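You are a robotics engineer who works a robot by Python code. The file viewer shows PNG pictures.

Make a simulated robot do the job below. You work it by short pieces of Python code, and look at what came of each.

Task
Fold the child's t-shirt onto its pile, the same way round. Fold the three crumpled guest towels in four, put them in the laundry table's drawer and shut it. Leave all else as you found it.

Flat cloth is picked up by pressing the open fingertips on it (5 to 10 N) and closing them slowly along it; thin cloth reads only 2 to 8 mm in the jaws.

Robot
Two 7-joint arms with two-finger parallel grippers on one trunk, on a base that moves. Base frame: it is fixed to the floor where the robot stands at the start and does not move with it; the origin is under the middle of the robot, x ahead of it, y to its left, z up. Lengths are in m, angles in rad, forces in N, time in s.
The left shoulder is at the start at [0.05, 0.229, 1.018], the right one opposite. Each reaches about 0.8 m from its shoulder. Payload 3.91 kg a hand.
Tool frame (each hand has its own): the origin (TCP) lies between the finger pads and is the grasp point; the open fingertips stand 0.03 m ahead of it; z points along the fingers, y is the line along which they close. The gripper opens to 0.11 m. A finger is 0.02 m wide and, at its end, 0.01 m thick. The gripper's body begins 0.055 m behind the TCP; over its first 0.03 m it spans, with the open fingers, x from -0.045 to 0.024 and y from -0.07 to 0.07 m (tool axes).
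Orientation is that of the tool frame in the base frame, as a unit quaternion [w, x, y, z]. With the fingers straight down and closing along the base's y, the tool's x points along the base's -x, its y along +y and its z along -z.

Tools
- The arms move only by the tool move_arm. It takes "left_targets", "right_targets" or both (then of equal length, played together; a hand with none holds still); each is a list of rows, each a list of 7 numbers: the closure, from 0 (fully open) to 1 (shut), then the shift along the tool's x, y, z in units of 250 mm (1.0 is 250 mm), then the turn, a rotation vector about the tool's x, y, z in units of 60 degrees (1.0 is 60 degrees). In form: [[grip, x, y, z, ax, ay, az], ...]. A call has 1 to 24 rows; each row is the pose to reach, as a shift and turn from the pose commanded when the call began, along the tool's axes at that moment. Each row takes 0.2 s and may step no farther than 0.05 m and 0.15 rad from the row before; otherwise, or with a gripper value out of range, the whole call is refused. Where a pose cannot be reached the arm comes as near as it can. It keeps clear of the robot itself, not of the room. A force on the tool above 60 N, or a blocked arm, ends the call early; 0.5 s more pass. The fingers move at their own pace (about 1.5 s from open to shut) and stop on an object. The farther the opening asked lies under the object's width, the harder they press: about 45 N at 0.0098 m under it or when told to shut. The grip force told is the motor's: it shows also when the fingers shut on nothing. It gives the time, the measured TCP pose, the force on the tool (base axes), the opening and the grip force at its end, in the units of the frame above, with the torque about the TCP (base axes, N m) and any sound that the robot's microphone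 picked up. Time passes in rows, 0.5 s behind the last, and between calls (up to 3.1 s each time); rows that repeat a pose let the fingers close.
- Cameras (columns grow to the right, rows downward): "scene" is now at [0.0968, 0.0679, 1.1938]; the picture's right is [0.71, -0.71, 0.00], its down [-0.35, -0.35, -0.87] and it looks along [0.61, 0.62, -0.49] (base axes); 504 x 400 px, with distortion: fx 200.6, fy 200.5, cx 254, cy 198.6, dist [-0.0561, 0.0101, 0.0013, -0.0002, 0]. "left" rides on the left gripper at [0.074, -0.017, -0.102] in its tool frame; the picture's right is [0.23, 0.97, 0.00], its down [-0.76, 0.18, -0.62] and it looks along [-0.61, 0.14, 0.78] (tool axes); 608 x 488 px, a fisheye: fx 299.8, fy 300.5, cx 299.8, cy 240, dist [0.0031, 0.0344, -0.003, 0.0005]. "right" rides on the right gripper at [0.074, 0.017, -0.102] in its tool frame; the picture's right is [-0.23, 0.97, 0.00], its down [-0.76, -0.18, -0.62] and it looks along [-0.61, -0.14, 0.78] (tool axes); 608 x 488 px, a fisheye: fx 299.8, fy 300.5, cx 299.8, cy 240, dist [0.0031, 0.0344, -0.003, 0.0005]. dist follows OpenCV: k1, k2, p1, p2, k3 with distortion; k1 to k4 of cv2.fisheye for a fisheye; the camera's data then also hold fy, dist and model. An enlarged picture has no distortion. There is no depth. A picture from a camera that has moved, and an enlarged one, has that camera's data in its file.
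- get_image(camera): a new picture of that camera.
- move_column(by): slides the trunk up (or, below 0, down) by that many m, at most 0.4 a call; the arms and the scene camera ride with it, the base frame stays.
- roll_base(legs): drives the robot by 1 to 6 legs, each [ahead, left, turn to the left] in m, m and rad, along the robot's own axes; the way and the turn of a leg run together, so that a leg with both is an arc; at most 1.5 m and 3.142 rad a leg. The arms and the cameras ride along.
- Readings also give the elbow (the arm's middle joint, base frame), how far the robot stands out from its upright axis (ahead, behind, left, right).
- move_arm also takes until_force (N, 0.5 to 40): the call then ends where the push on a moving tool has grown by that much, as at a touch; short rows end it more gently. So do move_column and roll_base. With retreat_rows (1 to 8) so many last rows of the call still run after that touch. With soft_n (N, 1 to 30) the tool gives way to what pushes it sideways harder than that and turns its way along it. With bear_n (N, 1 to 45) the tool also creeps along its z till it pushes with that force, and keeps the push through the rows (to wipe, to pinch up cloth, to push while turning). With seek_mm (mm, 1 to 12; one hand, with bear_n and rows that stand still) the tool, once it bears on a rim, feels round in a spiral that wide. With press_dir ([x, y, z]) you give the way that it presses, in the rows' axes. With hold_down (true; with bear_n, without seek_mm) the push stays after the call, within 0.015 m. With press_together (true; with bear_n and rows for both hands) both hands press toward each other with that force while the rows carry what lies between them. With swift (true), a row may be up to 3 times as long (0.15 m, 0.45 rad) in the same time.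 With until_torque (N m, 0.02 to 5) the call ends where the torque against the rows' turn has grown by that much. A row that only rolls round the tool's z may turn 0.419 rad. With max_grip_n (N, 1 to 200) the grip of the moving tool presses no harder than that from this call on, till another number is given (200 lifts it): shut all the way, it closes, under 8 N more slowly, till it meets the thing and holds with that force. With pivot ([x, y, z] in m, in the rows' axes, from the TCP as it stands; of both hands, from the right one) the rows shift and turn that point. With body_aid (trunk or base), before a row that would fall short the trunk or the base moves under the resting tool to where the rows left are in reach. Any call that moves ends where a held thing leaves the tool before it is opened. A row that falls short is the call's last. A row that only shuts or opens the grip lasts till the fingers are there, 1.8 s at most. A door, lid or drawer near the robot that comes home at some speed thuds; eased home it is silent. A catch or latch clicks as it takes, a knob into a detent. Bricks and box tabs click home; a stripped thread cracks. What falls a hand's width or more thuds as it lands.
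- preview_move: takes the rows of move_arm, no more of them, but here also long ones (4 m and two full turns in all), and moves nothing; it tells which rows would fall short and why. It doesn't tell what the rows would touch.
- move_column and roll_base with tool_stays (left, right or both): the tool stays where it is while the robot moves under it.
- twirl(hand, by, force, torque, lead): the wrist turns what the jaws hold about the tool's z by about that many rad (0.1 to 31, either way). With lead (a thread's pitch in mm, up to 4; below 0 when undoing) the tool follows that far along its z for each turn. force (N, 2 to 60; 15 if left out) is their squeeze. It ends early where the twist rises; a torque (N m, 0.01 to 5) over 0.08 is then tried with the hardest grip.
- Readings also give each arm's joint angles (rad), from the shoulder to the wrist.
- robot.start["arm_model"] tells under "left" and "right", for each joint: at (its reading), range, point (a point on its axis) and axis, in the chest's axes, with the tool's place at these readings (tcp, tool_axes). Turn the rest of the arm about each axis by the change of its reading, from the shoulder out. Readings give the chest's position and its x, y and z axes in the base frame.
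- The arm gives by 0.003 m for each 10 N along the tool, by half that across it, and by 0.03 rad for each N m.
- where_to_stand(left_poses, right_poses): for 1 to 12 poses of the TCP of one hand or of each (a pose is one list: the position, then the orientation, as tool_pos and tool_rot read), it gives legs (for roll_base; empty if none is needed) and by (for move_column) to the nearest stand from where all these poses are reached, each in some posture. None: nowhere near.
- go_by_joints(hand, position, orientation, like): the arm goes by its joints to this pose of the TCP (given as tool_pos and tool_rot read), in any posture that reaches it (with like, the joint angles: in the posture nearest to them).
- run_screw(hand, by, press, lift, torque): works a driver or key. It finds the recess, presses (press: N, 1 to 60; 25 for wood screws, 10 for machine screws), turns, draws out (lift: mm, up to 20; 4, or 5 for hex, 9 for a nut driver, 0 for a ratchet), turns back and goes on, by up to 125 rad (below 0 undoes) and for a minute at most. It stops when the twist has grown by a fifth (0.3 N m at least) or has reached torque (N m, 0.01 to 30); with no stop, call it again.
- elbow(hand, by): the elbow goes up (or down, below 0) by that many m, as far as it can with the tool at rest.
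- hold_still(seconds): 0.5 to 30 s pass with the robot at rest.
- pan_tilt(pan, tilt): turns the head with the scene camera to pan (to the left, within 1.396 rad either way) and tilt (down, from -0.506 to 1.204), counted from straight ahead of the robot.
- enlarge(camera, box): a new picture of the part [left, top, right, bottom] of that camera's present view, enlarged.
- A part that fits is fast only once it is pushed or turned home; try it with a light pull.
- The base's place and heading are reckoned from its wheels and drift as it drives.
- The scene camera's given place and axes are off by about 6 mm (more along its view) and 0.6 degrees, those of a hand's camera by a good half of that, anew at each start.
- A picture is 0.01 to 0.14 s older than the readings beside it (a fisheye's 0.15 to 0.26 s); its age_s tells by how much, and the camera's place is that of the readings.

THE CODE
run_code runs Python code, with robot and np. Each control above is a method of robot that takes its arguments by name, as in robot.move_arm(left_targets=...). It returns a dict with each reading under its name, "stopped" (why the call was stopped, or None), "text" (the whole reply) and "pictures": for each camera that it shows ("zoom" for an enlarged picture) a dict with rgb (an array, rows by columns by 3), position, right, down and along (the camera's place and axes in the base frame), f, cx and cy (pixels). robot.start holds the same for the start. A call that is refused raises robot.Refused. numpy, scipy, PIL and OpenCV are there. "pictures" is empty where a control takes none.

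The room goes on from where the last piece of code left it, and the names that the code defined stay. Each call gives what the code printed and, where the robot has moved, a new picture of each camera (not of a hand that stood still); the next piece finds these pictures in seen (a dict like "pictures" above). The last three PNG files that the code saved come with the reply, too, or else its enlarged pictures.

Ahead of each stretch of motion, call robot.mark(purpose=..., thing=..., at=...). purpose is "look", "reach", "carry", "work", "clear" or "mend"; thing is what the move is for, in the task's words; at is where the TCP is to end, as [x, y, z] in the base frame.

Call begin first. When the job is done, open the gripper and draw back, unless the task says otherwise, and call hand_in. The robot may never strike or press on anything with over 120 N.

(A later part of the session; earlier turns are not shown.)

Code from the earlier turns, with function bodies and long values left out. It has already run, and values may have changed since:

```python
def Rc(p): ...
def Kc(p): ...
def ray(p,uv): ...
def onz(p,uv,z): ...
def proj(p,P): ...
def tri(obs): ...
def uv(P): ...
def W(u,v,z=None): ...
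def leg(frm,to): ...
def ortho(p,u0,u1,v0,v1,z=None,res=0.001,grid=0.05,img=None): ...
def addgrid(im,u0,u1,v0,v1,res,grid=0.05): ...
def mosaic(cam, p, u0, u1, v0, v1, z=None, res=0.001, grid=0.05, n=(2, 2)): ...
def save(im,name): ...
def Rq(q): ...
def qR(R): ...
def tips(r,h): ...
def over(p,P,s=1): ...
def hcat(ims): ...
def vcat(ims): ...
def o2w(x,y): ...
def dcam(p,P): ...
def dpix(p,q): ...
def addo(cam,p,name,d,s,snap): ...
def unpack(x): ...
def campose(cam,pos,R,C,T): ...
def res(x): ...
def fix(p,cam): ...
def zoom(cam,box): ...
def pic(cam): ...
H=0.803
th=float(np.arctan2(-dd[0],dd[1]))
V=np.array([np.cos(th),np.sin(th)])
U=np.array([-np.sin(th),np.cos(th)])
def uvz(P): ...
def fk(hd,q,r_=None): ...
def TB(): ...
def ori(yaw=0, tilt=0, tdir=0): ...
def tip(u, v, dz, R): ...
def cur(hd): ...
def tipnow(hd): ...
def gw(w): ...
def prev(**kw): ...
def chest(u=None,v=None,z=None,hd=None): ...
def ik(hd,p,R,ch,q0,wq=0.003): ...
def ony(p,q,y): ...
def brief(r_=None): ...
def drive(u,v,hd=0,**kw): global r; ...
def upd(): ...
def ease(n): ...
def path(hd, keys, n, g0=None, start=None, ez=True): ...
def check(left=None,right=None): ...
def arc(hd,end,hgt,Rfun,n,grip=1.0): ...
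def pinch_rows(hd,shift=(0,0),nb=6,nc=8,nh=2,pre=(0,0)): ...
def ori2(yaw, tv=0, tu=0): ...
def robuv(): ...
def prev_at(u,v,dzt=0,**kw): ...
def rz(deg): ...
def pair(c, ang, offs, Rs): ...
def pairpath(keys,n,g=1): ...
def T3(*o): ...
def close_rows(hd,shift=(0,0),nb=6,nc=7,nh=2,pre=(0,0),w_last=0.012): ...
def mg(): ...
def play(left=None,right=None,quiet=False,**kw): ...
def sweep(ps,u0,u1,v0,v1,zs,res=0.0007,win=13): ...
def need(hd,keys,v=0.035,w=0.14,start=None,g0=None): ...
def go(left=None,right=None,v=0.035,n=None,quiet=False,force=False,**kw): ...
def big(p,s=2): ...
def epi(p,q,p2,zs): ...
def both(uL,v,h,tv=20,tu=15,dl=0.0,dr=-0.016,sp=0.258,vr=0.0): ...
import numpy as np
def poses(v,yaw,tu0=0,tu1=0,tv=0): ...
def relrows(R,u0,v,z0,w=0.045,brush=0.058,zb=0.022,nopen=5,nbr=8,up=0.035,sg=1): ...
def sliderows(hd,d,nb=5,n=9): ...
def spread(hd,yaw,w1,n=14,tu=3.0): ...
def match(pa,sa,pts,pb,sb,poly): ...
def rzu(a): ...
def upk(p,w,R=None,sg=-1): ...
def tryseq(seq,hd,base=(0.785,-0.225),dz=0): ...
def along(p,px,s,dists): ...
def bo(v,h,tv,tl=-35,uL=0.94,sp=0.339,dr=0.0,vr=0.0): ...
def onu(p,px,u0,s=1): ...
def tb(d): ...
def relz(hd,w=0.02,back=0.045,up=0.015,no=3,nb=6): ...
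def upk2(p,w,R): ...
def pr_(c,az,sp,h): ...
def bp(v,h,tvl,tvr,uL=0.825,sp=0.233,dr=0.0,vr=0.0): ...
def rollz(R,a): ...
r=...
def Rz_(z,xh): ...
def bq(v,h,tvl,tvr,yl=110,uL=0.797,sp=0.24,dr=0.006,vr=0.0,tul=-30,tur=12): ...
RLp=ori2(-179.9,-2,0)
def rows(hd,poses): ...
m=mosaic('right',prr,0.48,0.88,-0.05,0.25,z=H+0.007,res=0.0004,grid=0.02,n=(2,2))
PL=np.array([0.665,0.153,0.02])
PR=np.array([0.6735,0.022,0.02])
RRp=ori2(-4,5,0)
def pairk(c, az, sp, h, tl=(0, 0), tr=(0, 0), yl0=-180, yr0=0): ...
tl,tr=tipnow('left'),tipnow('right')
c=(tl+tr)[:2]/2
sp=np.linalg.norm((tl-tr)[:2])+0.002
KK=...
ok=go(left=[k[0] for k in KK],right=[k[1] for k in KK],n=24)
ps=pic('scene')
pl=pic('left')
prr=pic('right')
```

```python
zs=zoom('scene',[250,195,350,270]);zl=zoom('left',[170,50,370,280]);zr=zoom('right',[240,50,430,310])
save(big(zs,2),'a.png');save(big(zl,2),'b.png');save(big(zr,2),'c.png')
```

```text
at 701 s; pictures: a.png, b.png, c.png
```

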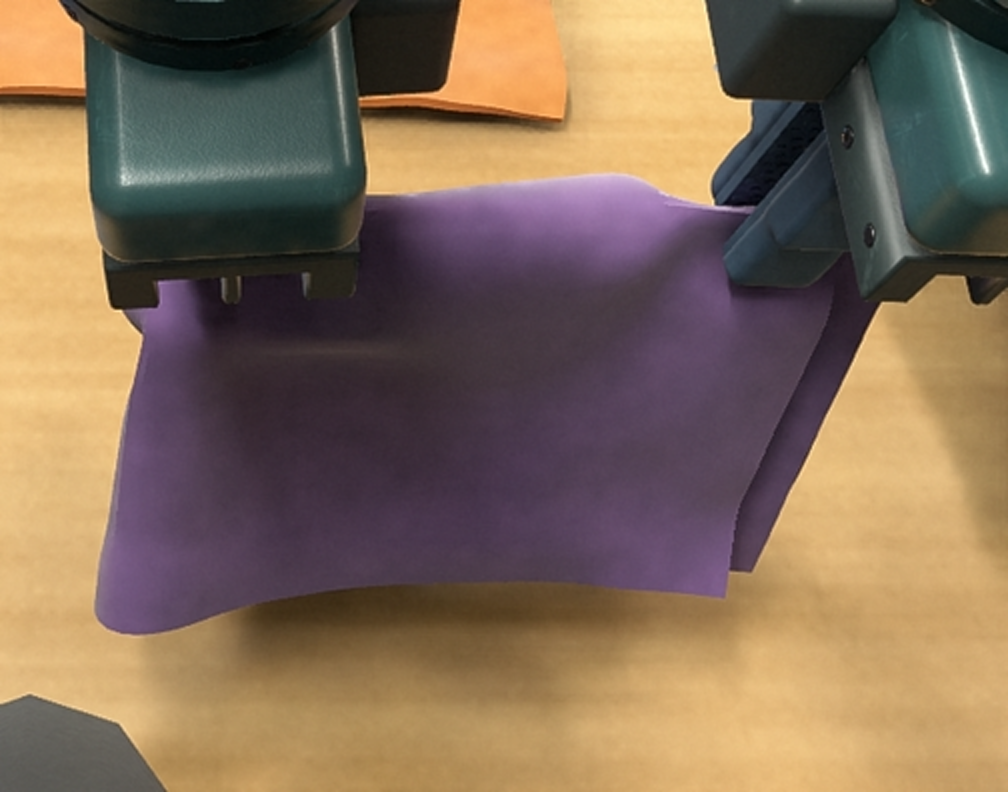

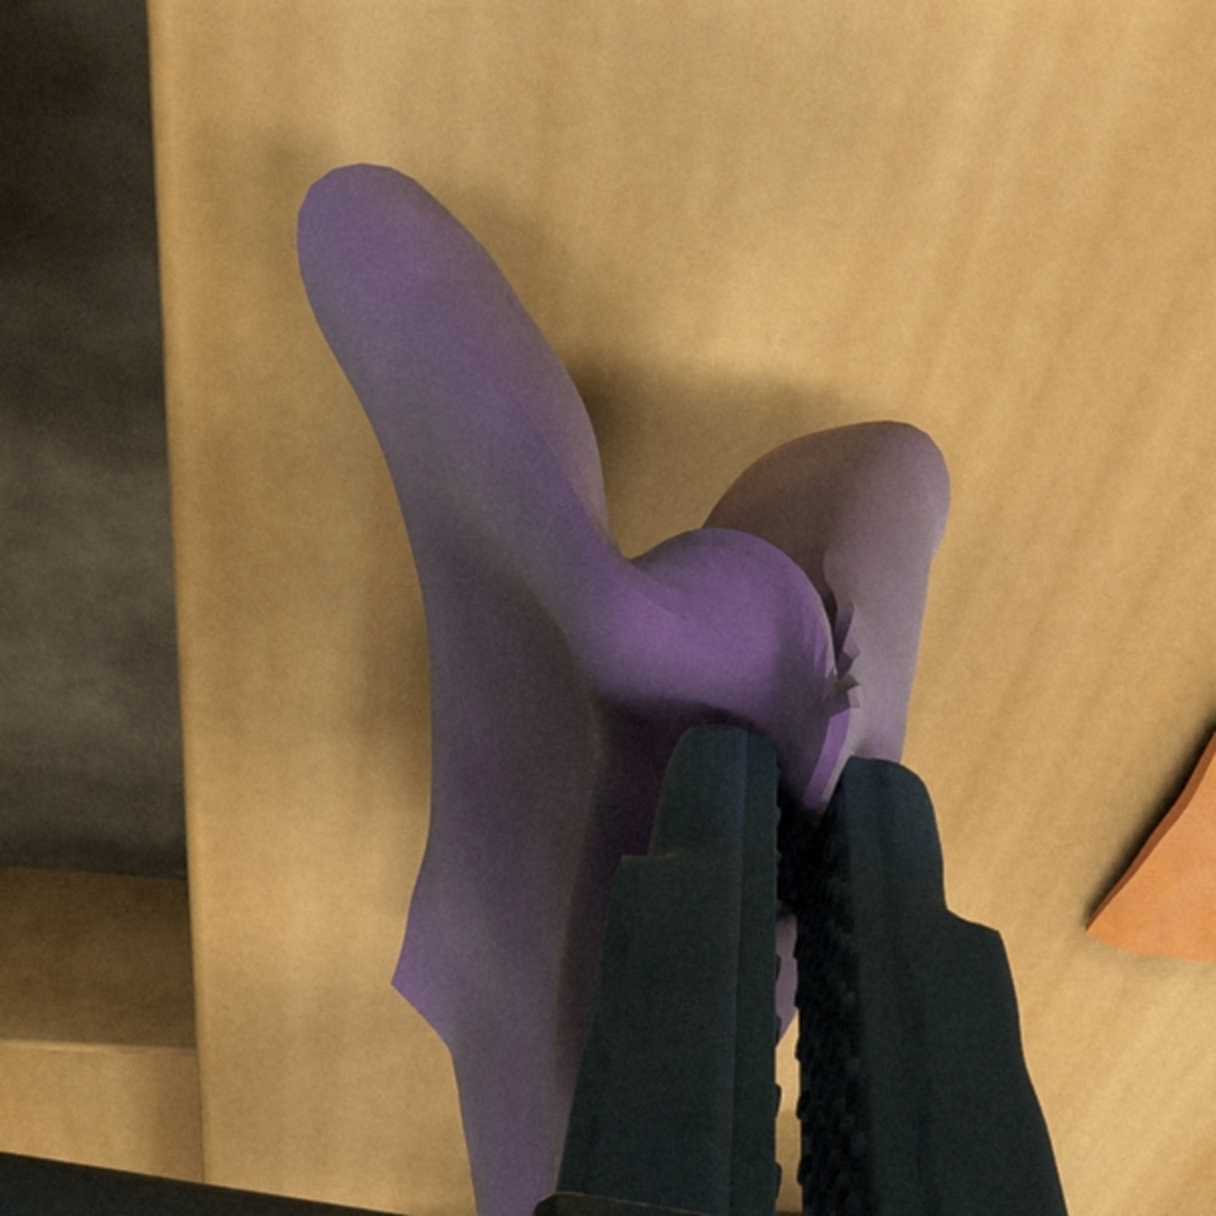

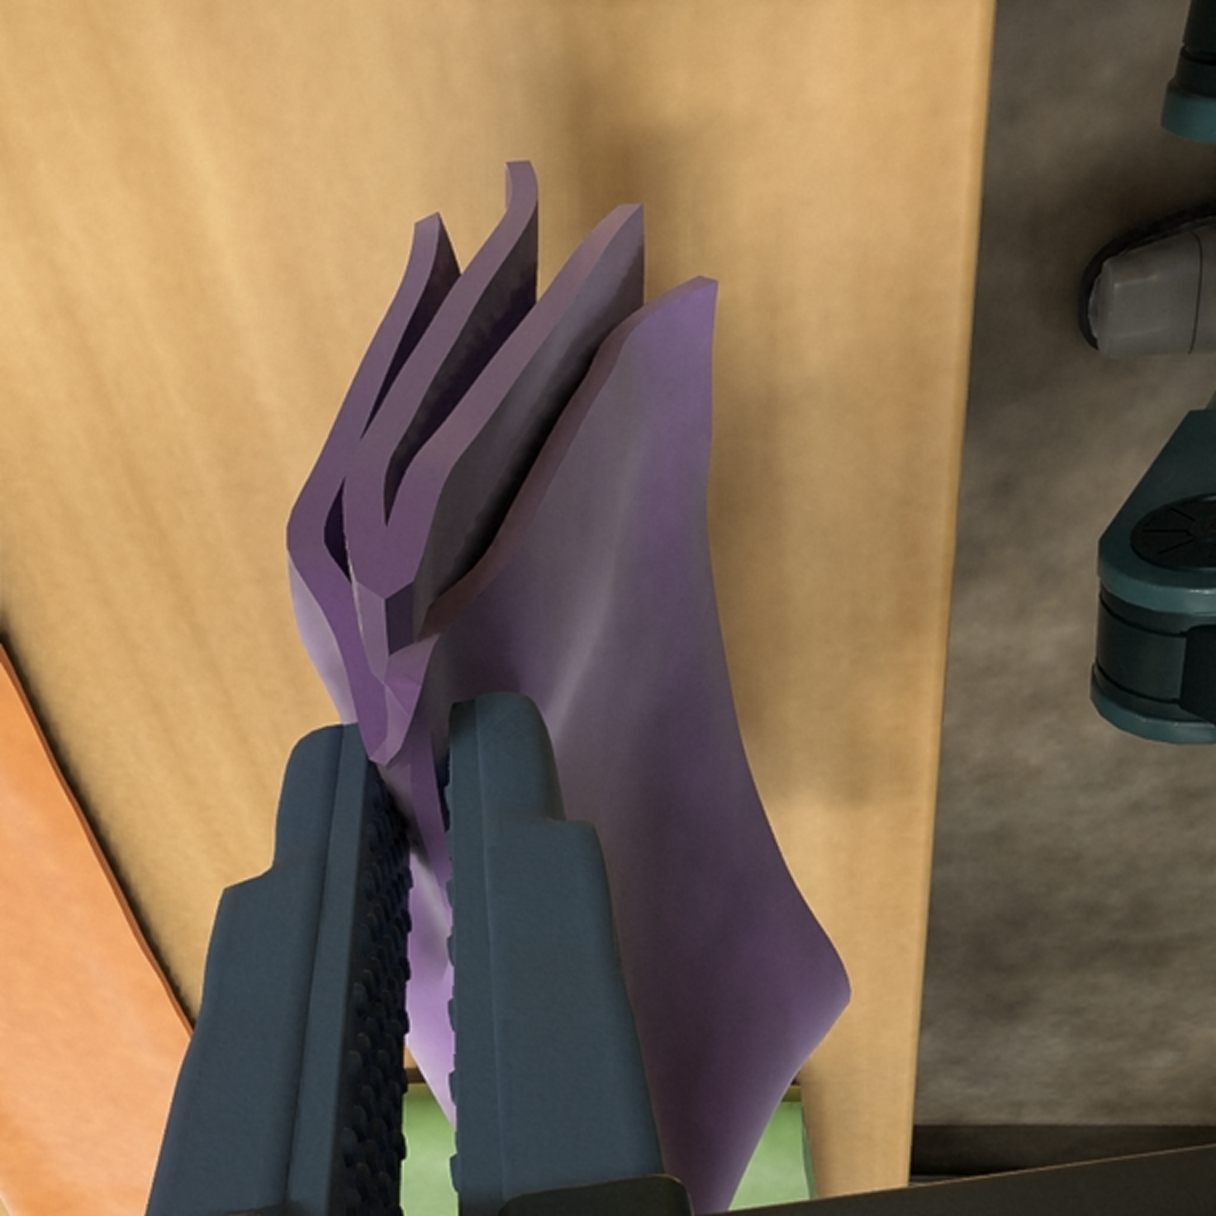

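```python
print('near outer, right corner');T3((zs,(725,597),2),(zr,(716,281),2),(zl,(394,987),2))
print('near inner, right corner');T3((zs,(752,573),2),(zr,(642,205),2))
print('near fold corner');T3((zs,(112,630),2),(zr,(848,990),2),(zl,(312,185),2))
print('far fold corner',along(zl,(925,435),2,[0.22,0.24,0.26,0.28]))
print('far outer right corner',along(zr,(428,216),2,[0.22,0.24,0.26]))
print('near bottom edge');match(zl,2,[(370,415),(420,560),(432,700),(428,850)],zs,2,[(140,635),(250,605),(380,582),(520,580),(620,587),(725,597)])
```

```text
near outer, right corner
[0.5902 0.0522 0.0438] [0.0014 0.0013 0.0012]
near inner, right corner
[0.5779 0.0652 0.0313] [0.0008 0.0008]
near fold corner
[0.7591 0.0332 0.0628] [0.0013 0.0007 0.0009]
far fold corner [[0.75   0.1215 0.086 ]
 [0.7441 0.1285 0.0682]
 [0.7383 0.1354 0.0504]
 [0.7324 0.1424 0.0326]]
far outer right corner [[0.5645 0.0962 0.0682]
 [0.5685 0.1009 0.0492]
 [0.5726 0.1056 0.0301]]
near bottom edge
(370, 415) [231. 610.] [0.728  0.0411 0.0598] [0.0001 0.0001]
(420, 560) [326. 592.] [0.701  0.0504 0.0514] [0.0002 0.0002]
(432, 700) [433. 581.] [0.6712 0.0545 0.0485] [0.0002 0.0002]
(428, 850) [586. 585.] [0.6278 0.0569 0.0403] [0.0001 0.0001]
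at 701 s; pictures: none, as the robot has not moved
```

```python
def sbs(uc,v,h,tv,sp=0.131,tu=4):
    return ((uc+sp/2,v,h),ori2(-90,tv,-tu),1),((uc-sp/2,v,h),ori2(90,tv,tu),1)
uc=0.168
KK=[sbs(uc,-0.275,0.11,-5),sbs(uc,-0.275,0.06,-10),sbs(uc,-0.22,0.04,-12),sbs(uc,-0.16,-0.01,-12),sbs(uc,-0.11,-0.055,-5),sbs(uc,-0.06,-0.10,15)]
for base in[(0.22,-0.51),(0.26,-0.51),(0.22,-0.49)]:
  for dz in(0,0.08):
    ru=robuv();a={}
    for i,hd in enumerate(('left','right')):
        a[hd+'_targets']=rows(hd,[(tip(k[i][0][0]-(base[0]-ru[0]),k[i][0][1]-(base[1]-ru[1]),k[i][0][2]-dz,k[i][1]),k[i][1],1.0) for k in KK])
    print(base,dz,robot.preview_move(**a)['text'][:330])
```

```text
(0.22, -0.51) 0 every row is in reach
(0.22, -0.51) 0.08 every row is in reach
(0.26, -0.51) 0 right hand would fall short: row 1 (row 1: joint 4 at its end (1 is at the shoulder); short by 0.011 m and 0.017 rad; another posture of the arm reaches the last pose; with body_aid the robot looks for a place from which the rows are in reach)
(0.26, -0.51) 0.08 every row is in reach
(0.22, -0.49) 0 right hand would fall short: row 1 (row 1: joint 4 at its end (1 is at the shoulder); short by 0.025 m and 0.035 rad; another posture of the arm reaches the last pose; with body_aid the robot looks for a place from which the rows are in reach)
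(0.22, -0.49) 0.08 every row is in reach
at 701 s; pictures: scene
```

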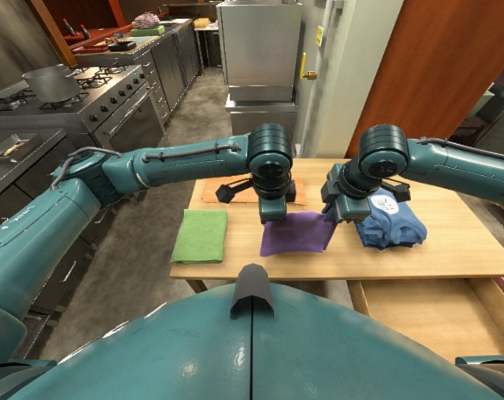

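```python
def drive2(pts,**kw):
    global r
    pose=list(r['robot x, y, heading']);L=[]
    for u_,v_ in pts:
        tg=[*W(u_,v_),th];L.append(leg(pose,tg));pose=tg
    r=robot.roll_base(legs=L,**kw)
    print('robot',np.round(uv([r['robot x, y, heading'][:2]]),4),round(r['robot x, y, heading'][2]-th,4),r['stopped'])
robot.mark(purpose="carry",thing="purple guest towel",at=W(0.19,-0.11,H+0.196).tolist())
drive2([(0.73,-0.50),(0.23,-0.505)]);brief()
ps=pic('scene');pl=pic('left');prr=pic('right')
save(big(ps,2),'a.png');save(hcat([pl['rgb'],prr['rgb']]),'b.png')
```

```text
robot [[ 0.2279 -0.5137]] -0.0044 None
t=707.2 stopped=None
 left tip(u,v,dz)=[0.1821, -0.1152, 0.1668] F=[0.3, -0.5, 0.4] w=0.0053 gf=38.2 q=[1.33, 0.21, -1.39, 1.89, 1.16, -1.7, 0.05]
 right tip(u,v,dz)=[0.0516, -0.1174, 0.1665] F=[-0.4, -0.3, -0.8] w=0.0077 gf=19.8 q=[1.35, 0.95, -1.38, 2.24, 1.3, -1.52, -0.28]
  > stops so far: 1
at 707 s; pictures: scene, right, left, a.png, b.png
```

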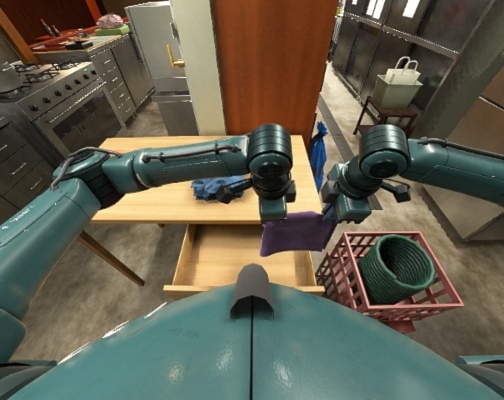

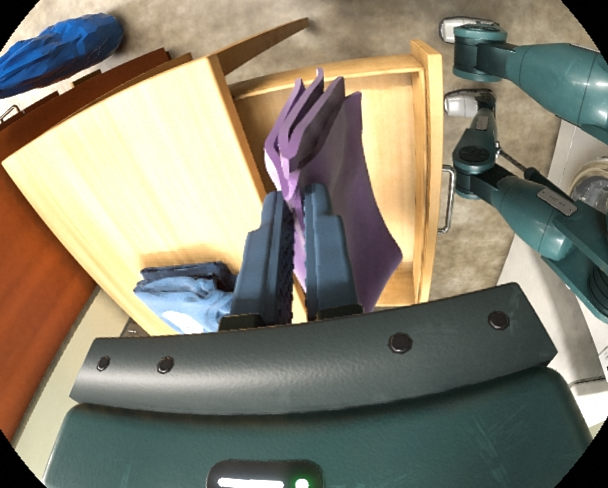

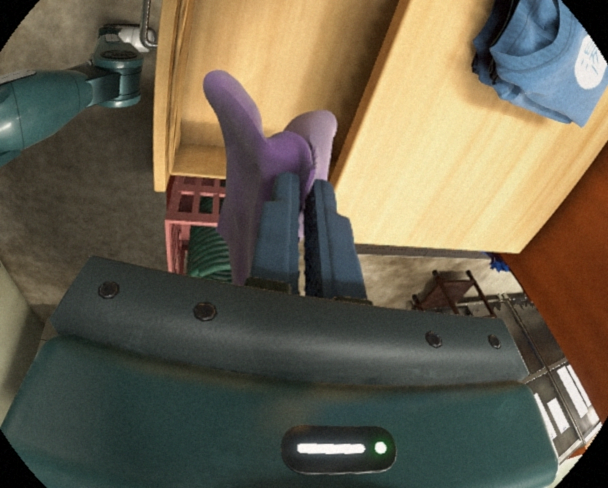

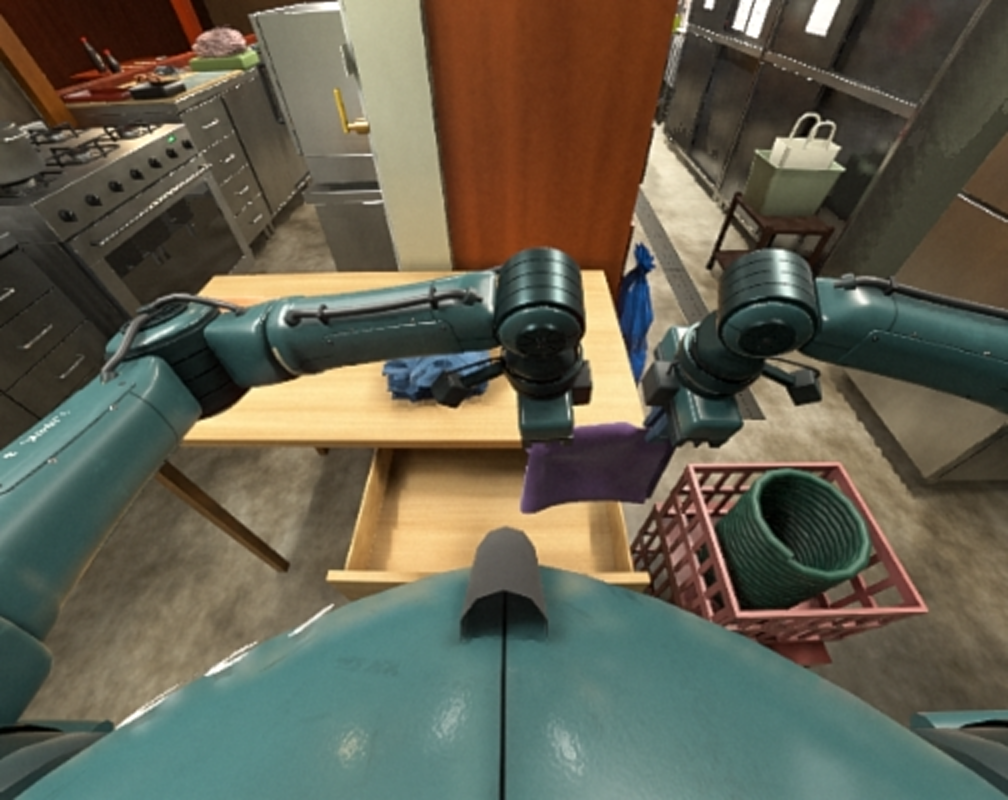

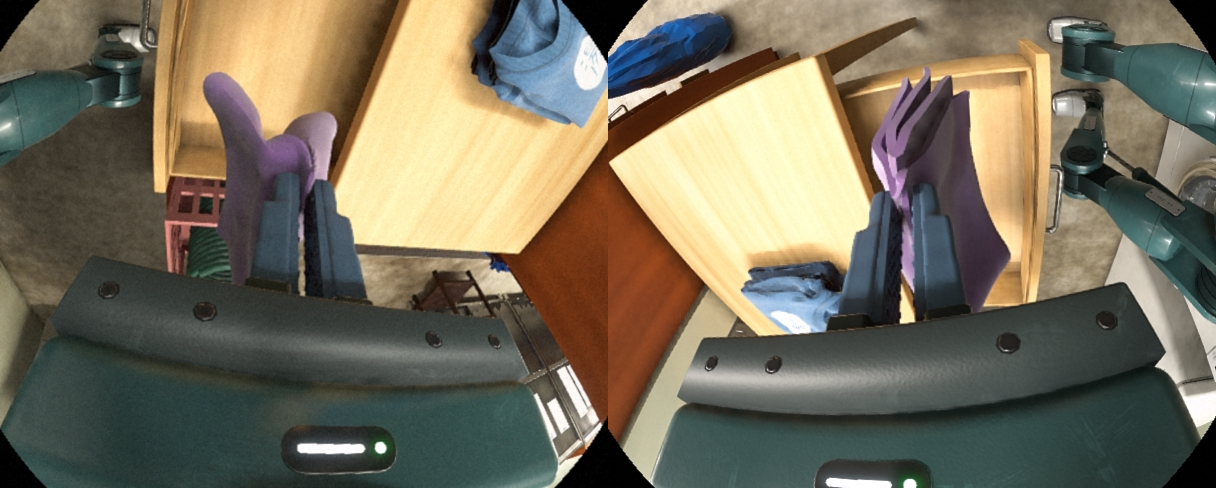

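```python
zr=zoom('right',[330,20,470,160]);zl=zoom('left',[135,90,245,210]);zs=zoom('scene',[270,205,345,305])
save(big(zr,2),'a.png');save(big(zl,2),'b.png');save(big(zs,2),'c.png')
```

```text
at 708 s; pictures: a.png, b.png, c.png
```

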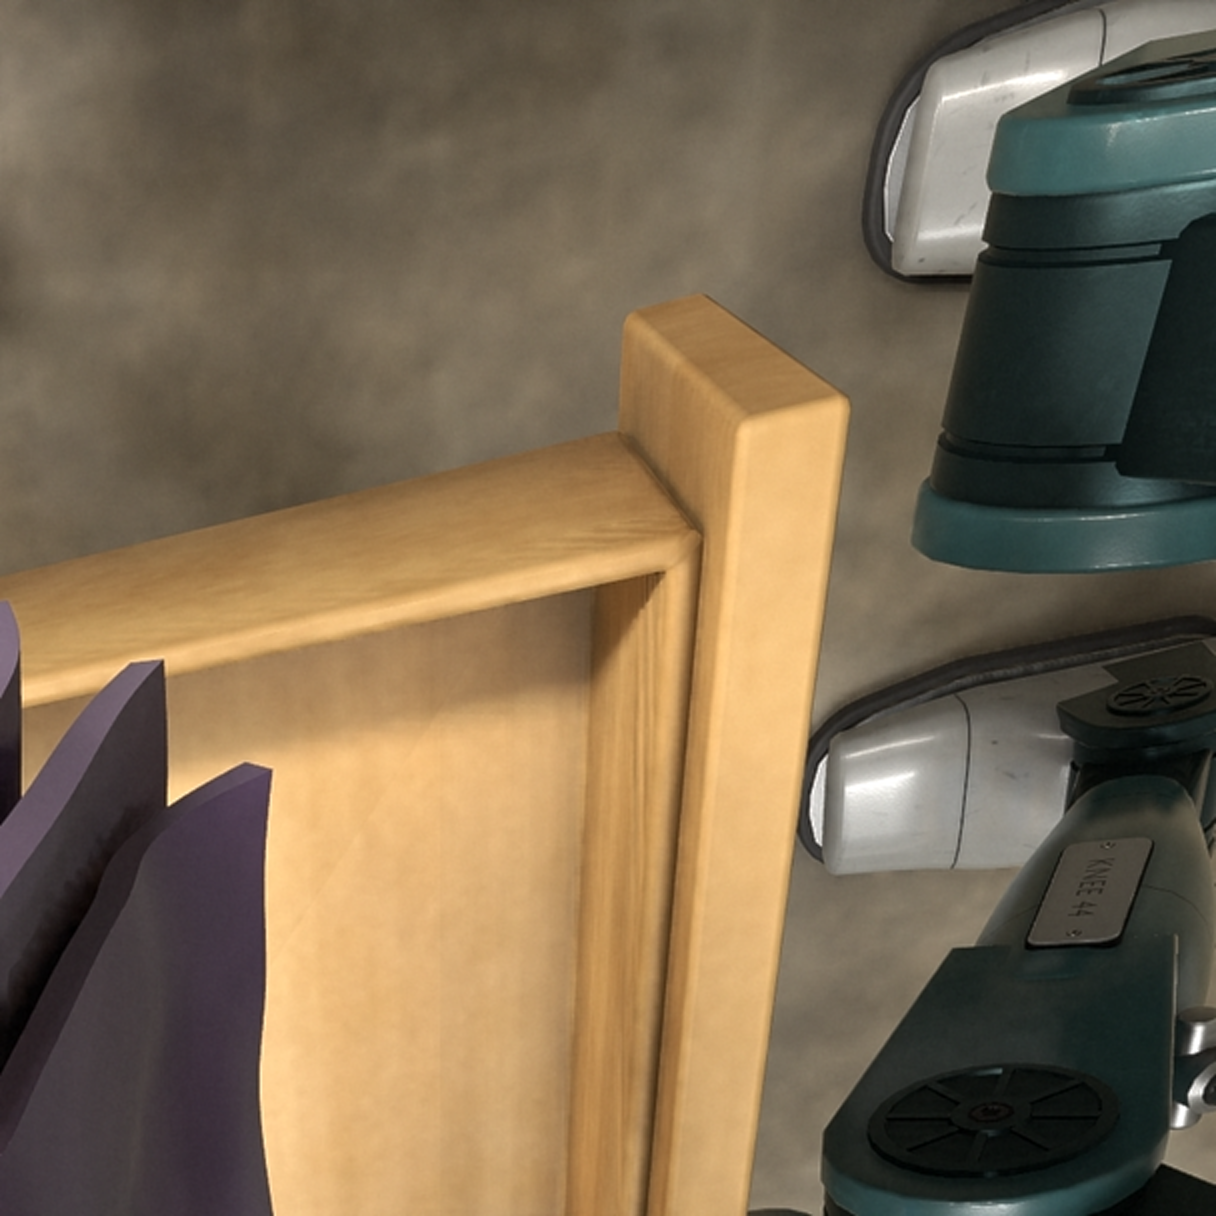

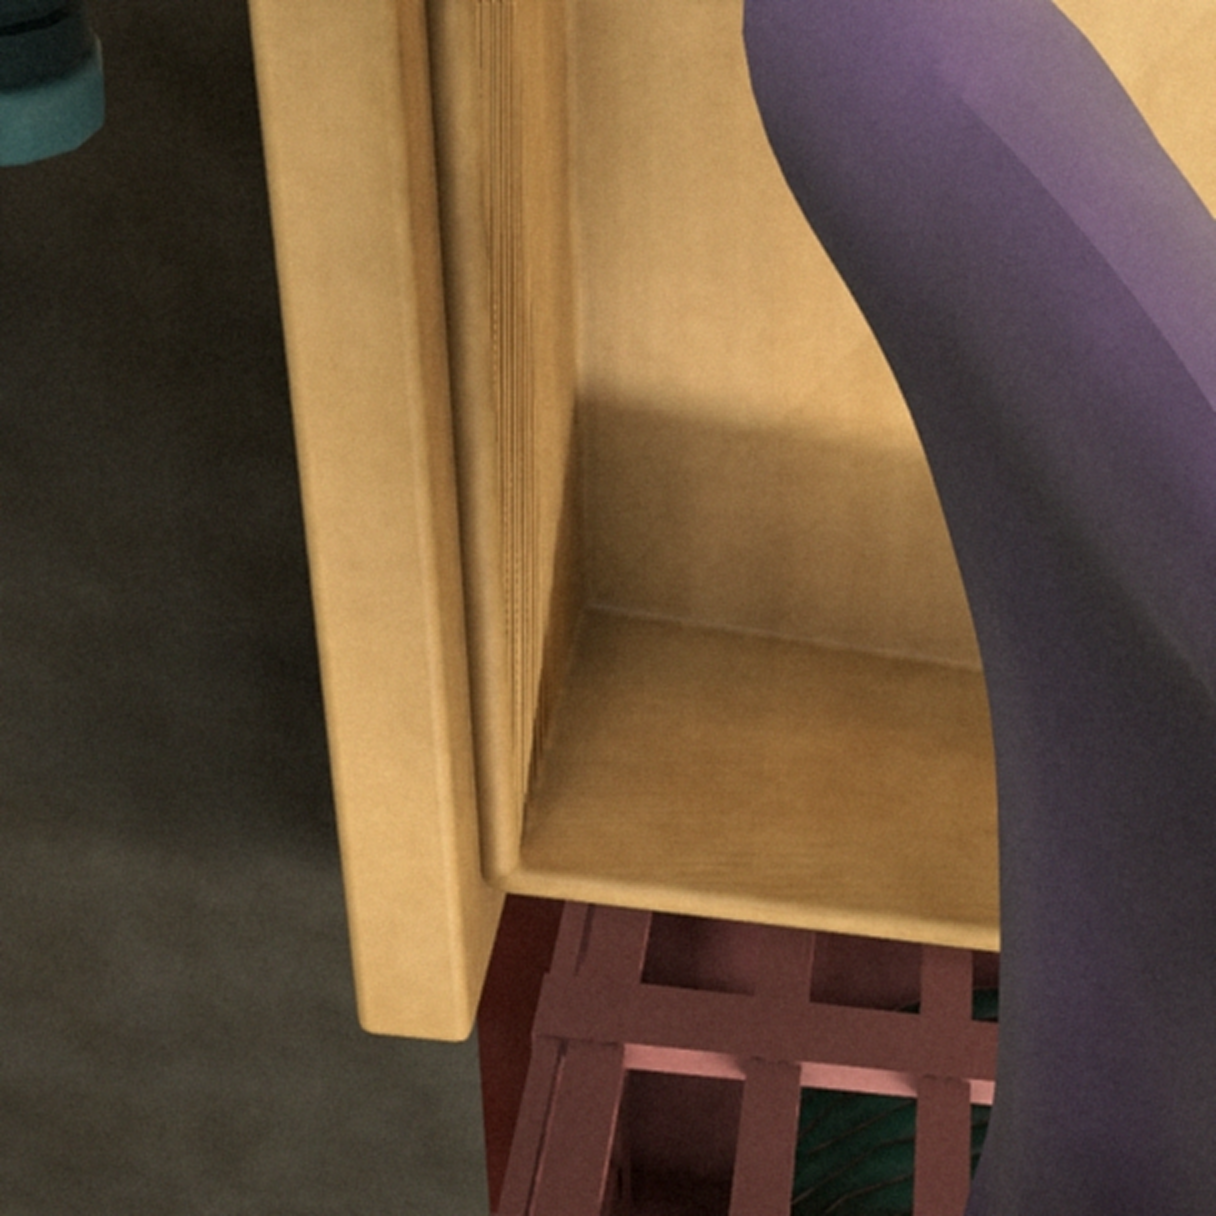

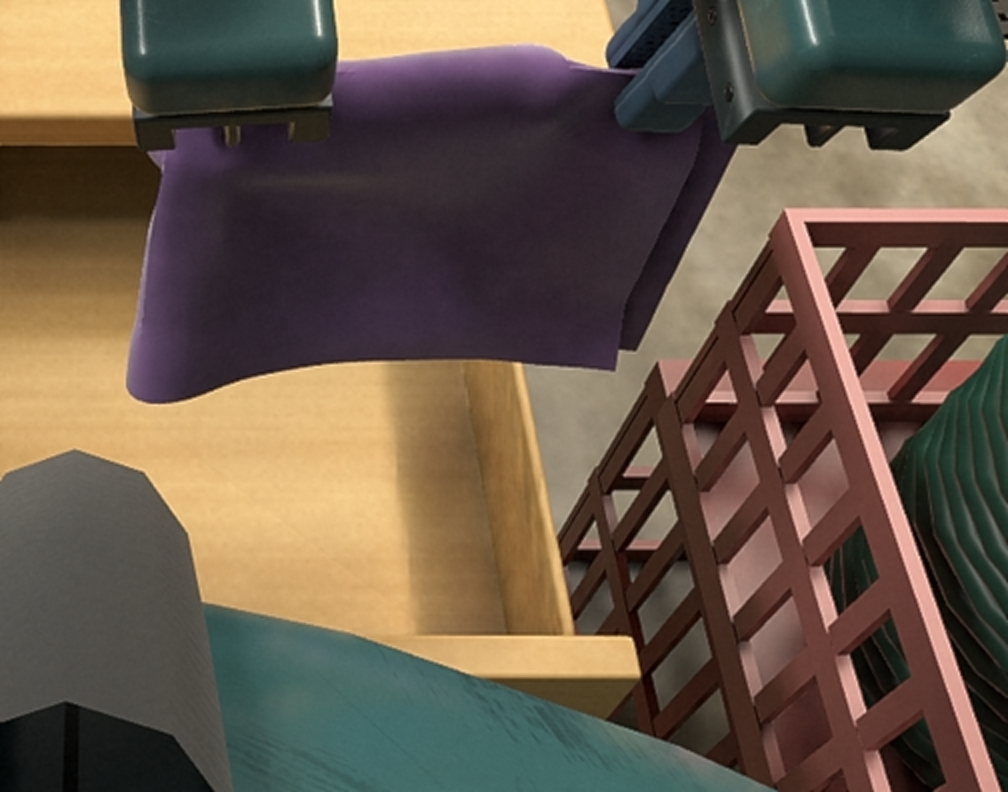

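```python
print('panel top inner right');T3((zr,(742,420),2),(zl,(466,1039),2),(zs,(632,635),2))
print('panel top outer right');T3((zr,(848,397),2),(zl,(363,1030),2),(zs,(641,677),2))
print('rim inner corner');c1=T3((zr,(664,571),2),(zl,(520,868),2))
print('floor corner ray');print(along(zl,(588,607),2,[0.44,0.46,0.48,0.50]))
print('table edge (scene)',np.round(uv(onz(zs,np.array([[20,117],[120,117]])/2,H)),4))
print('table edge (left)',np.round(uv(onz(pl,np.array([[410,0],[385,70],[345,165]]),H)),4),'right',np.round(uv(onz(prr,np.array([[208,57],[235,130],[262,195]]),H)),4))
print('left rim (scene)',np.round(uv(onz(ps,np.array([[379,450],[350,568]])/2,H-0.05)),4))
```

```text
panel top inner right
[ 0.0292 -0.2166 -0.034 ] [0.0015 0.0015 0.0008]
panel top outer right
[ 0.0295 -0.2304 -0.0341] [0.0017 0.0015 0.001 ]
rim inner corner
[ 0.0494 -0.2098 -0.0485] [0.0016 0.0016]
floor corner ray
[[ 0.0616 -0.2078 -0.1063]
 [ 0.0525 -0.21   -0.1239]
 [ 0.0433 -0.2122 -0.1415]
 [ 0.0342 -0.2144 -0.1592]]
table edge (scene) [[ 0.2531 -0.0087]
 [ 0.2097 -0.0095]]
table edge (left) [[ 0.3045 -0.0084]
 [ 0.2293 -0.007 ]
 [ 0.1115 -0.0108]] right [[-0.0165 -0.0098]
 [ 0.0668 -0.0087]
 [ 0.1555 -0.0103]]
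left rim (scene) [[ 0.4588  0.0091]
 [ 0.4612 -0.1999]]
at 708 s; pictures: none, as the robot has not moved
```

```python
uc=0.165
KK=[sbs(uc,-0.24,0.135,0),sbs(uc,-0.285,0.085,-8),sbs(uc,-0.275,0.052,-10),sbs(uc,-0.22,0.03,-12),sbs(uc,-0.16,-0.02,-12),sbs(uc,-0.105,-0.058,-3),sbs(uc,-0.072,-0.098,13)]
robot.mark(purpose="carry",thing="purple guest towel",at=tip(*KK[-1][1][0],KK[-1][1][1]).tolist())
ok=go(left=[k[0] for k in KK],right=[k[1] for k in KK],n=24,max_grip_n=mg());print(ok)
ps=pic('scene');pl=pic('left');prr=pic('right')
save(big(ps,2),'a.png');save(hcat([pl['rgb'],prr['rgb']]),'b.png')
```

```text
t=714.4 stopped=None
 left tip(u,v,dz)=[0.2309, -0.0724, -0.0973] F=[-0.3, -0.4, 0.3] w=0.0046 gf=33.2 q=[0.95, 0.26, -1.66, 1.44, 0.76, -1.15, -0.18]
 right tip(u,v,dz)=[0.1002, -0.0711, -0.0977] F=[-0.6, -0.5, 0.0] w=0.0070 gf=17.1 q=[0.94, 0.59, -1.66, 1.62, 0.78, -1.04, -0.31]
  > left joints allow a turn about the tool's z of: [3.316, -3.84]
  > right joints allow a turn about the tool's z of: [4.189, -3.142]
  > stops so far: 1
True
at 714 s; pictures: scene, right, left, a.png, b.png
```

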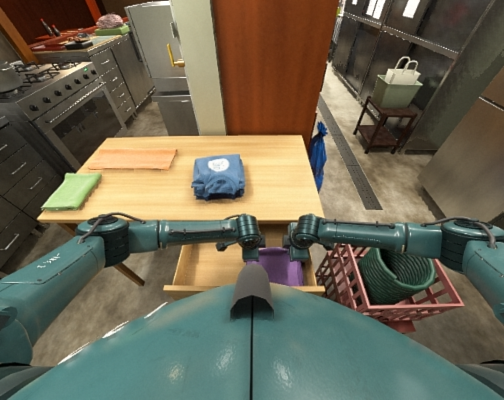

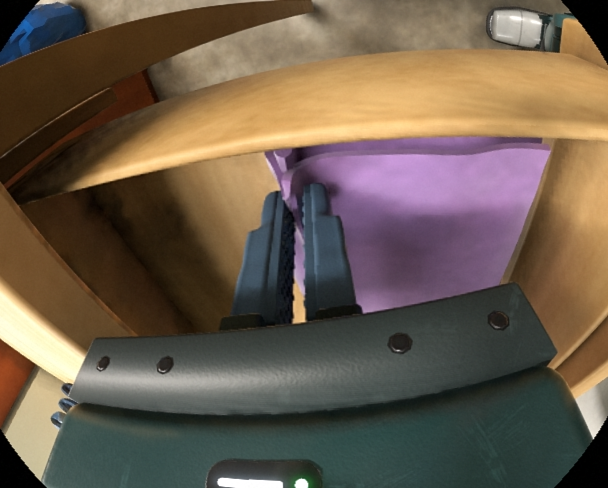

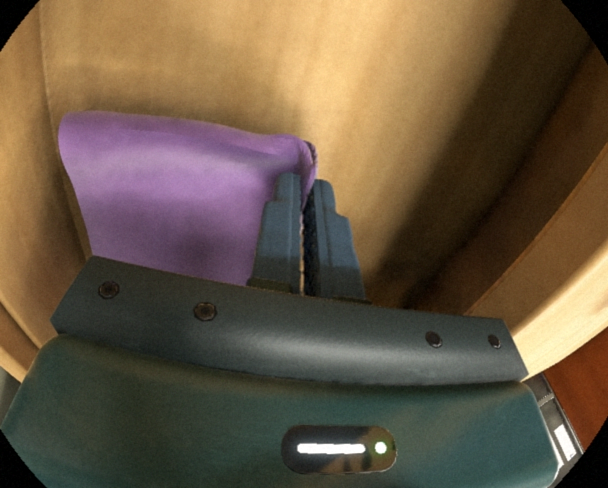

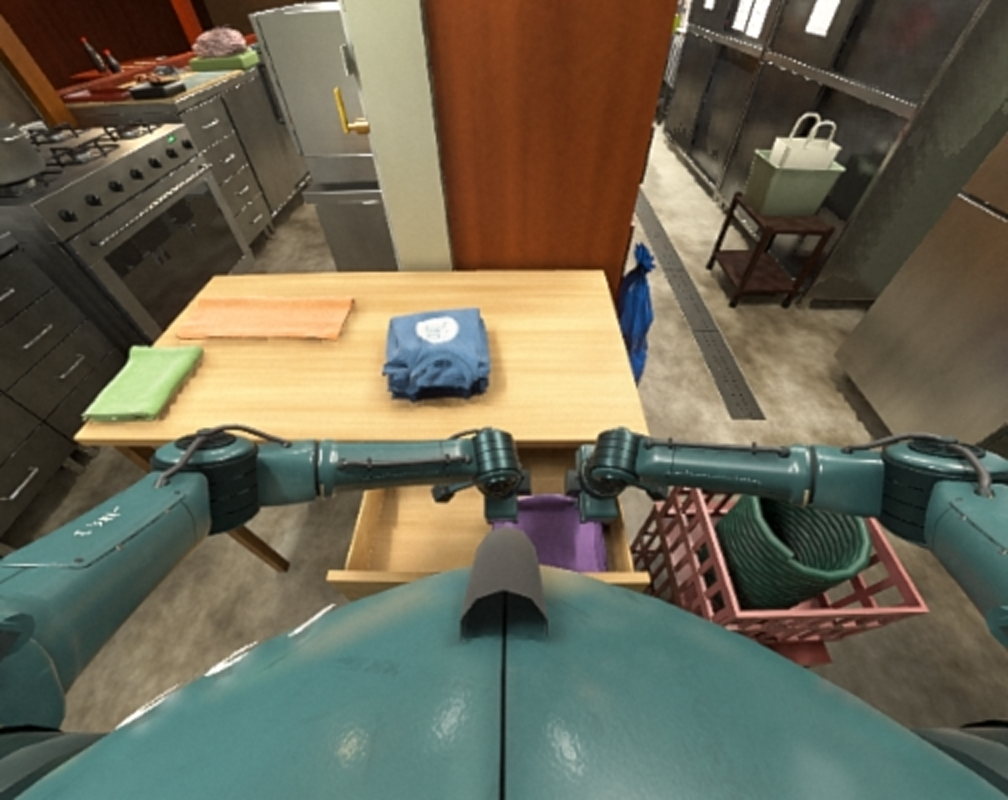

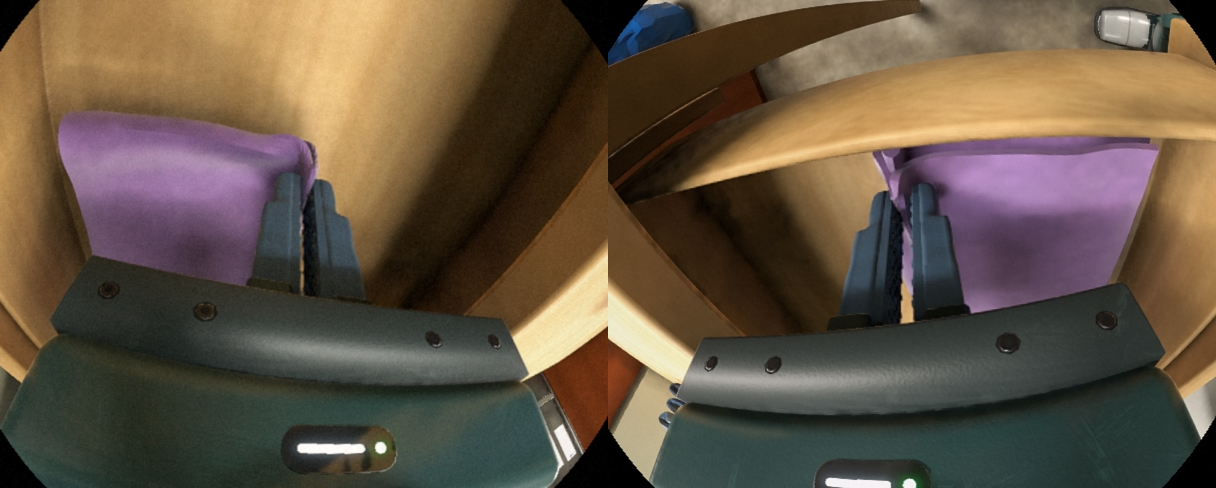

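```python
def relup(hd,w,dv,dzu,Re=None,no=4,nl=7,shift=(0,0)):
    p0,R0=cur(hd);t0=tipnow(hd);sh=np.r_[shift[0]*U+shift[1]*V,0]
    A=[(p0+sh*(i+1)/no,R0,1+(gw(w)-1)*(i+1)/no) for i in range(no)]+[(p0+sh,R0,gw(w))]*2
    t1=t0+[shift[0],shift[1],0]
    A+=path(hd,[(t1+[0,0,0.04],R0,gw(w)),(t1+[dv[0],dv[1],dzu],R0 if Re is None else Re,gw(w))],nl,g0=gw(w),start=(t1,R0))
    return A
A=relup('left',0.04,(0.0,-0.03),0.15,shift=(0,0.003));B=relup('right',0.04,(0.0,-0.03),0.15,shift=(0,0.003))
robot.mark(purpose="clear",thing="purple guest towel",at=B[-1][0].tolist())
if check(A,B): play(A,B)
ps=pic('scene');pl=pic('left');prr=pic('right')
save(hcat([pl['rgb'],prr['rgb']]),'a.png')
m=mosaic('left',pl,0.02,0.32,-0.24,0.0,z=H-0.115,res=0.0003,grid=0.02,n=(2,2));save(m,'b.png')
m=mosaic('right',prr,0.02,0.32,-0.24,0.0,z=H-0.115,res=0.0003,grid=0.02,n=(2,2));save(m,'c.png')
```

```text
every row is in reach
t=723.1 stopped=None
 left tip(u,v,dz)=[0.2314, -0.0994, 0.0518] F=[0.1, -0.1, 0.2] w=0.0399 gf=0.1 q=[1.16, 0.37, -1.56, 1.87, 0.94, -1.48, -0.04]
 right tip(u,v,dz)=[0.1006, -0.0979, 0.0525] F=[-0.2, -0.5, 0.5] w=0.0406 gf=0.0 q=[1.16, 0.74, -1.55, 2.05, 0.97, -1.36, -0.21]
  > left joints allow a turn about the tool's z of: [3.316, -3.84]
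  > right joints allow a turn about the tool's z of: [4.189, -3.142]
  > stops so far: 1
at 723 s; pictures: scene, right, left, a.png, b.png, c.png
```

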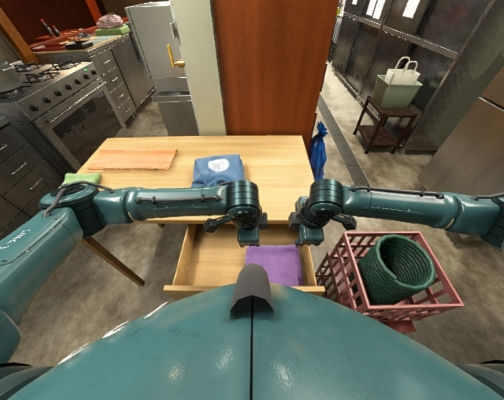

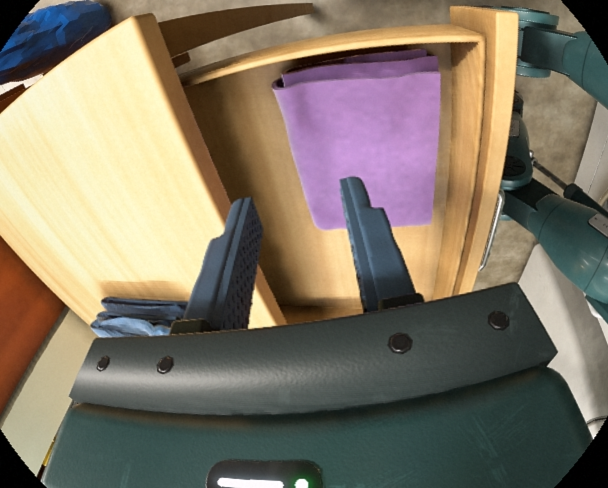

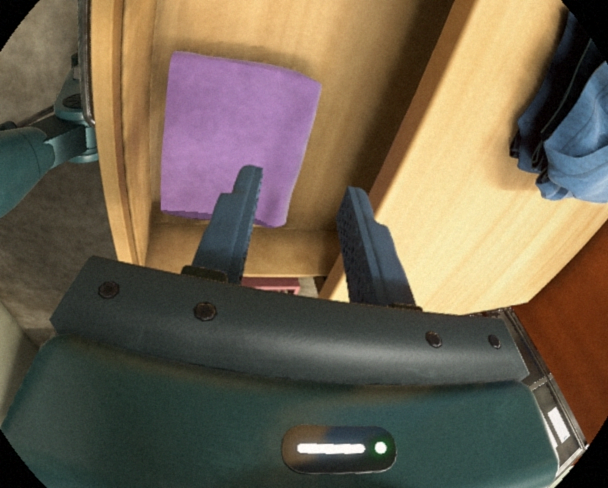

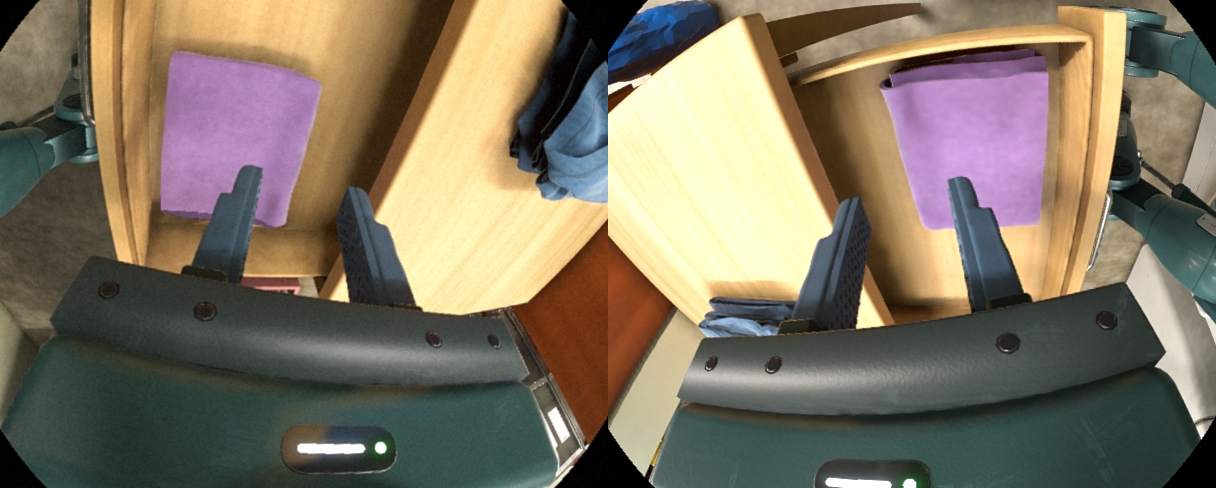

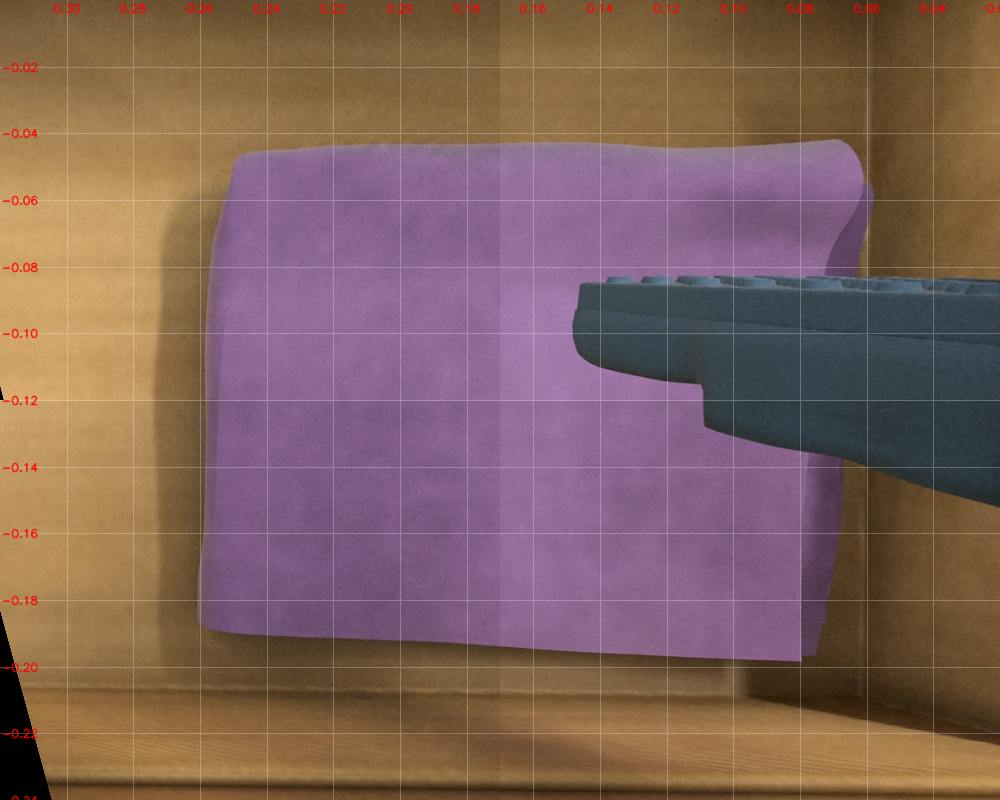

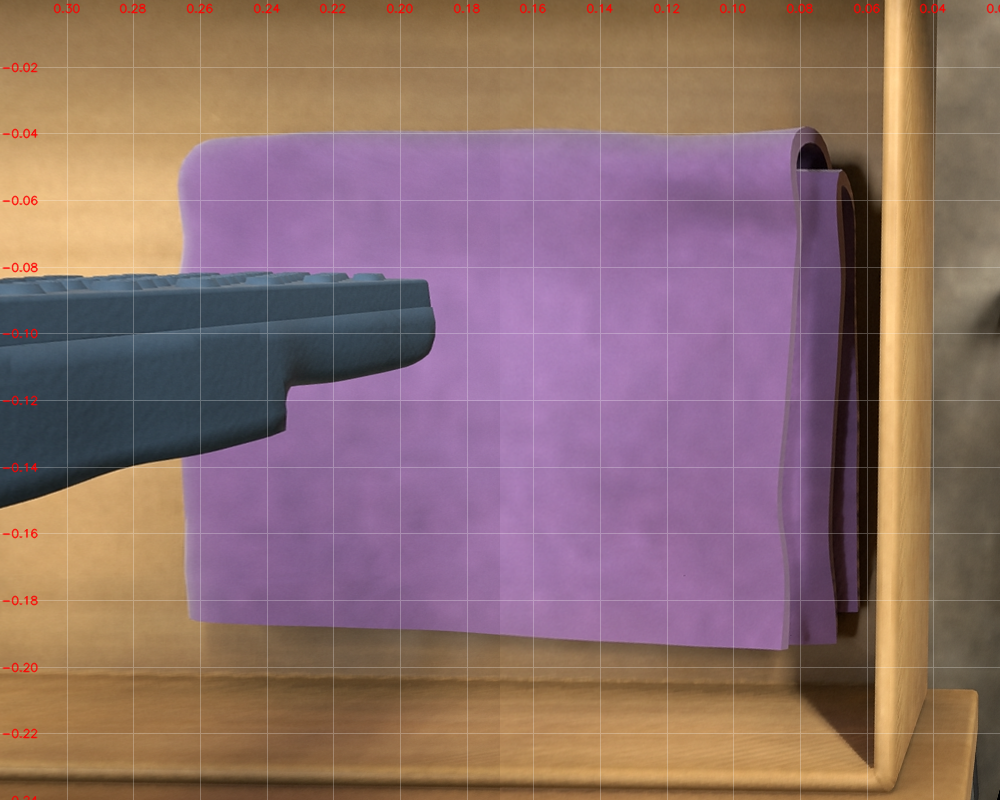

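```python
brief();print(robuv())
ps=pic('scene')
zs=zoom('scene',[30,135,190,225]);save(big(zs,2),'a.png')
zr=zoom('right',[255,30,455,130]);save(big(zr,2),'b.png')
```

```text
t=723.1 stopped=None
 left tip(u,v,dz)=[0.2314, -0.0994, 0.0518] F=[0.1, -0.1, 0.2] w=0.0399 gf=0.1 q=[1.16, 0.37, -1.56, 1.87, 0.94, -1.48, -0.04]
 right tip(u,v,dz)=[0.1006, -0.0979, 0.0525] F=[-0.2, -0.5, 0.5] w=0.0406 gf=0.0 q=[1.16, 0.74, -1.55, 2.05, 0.97, -1.36, -0.21]
  > left joints allow a turn about the tool's z of: [3.316, -3.84]
  > right joints allow a turn about the tool's z of: [4.189, -3.142]
  > stops so far: 1
[ 0.2281 -0.5137]
at 723 s; pictures: a.png, b.png
```

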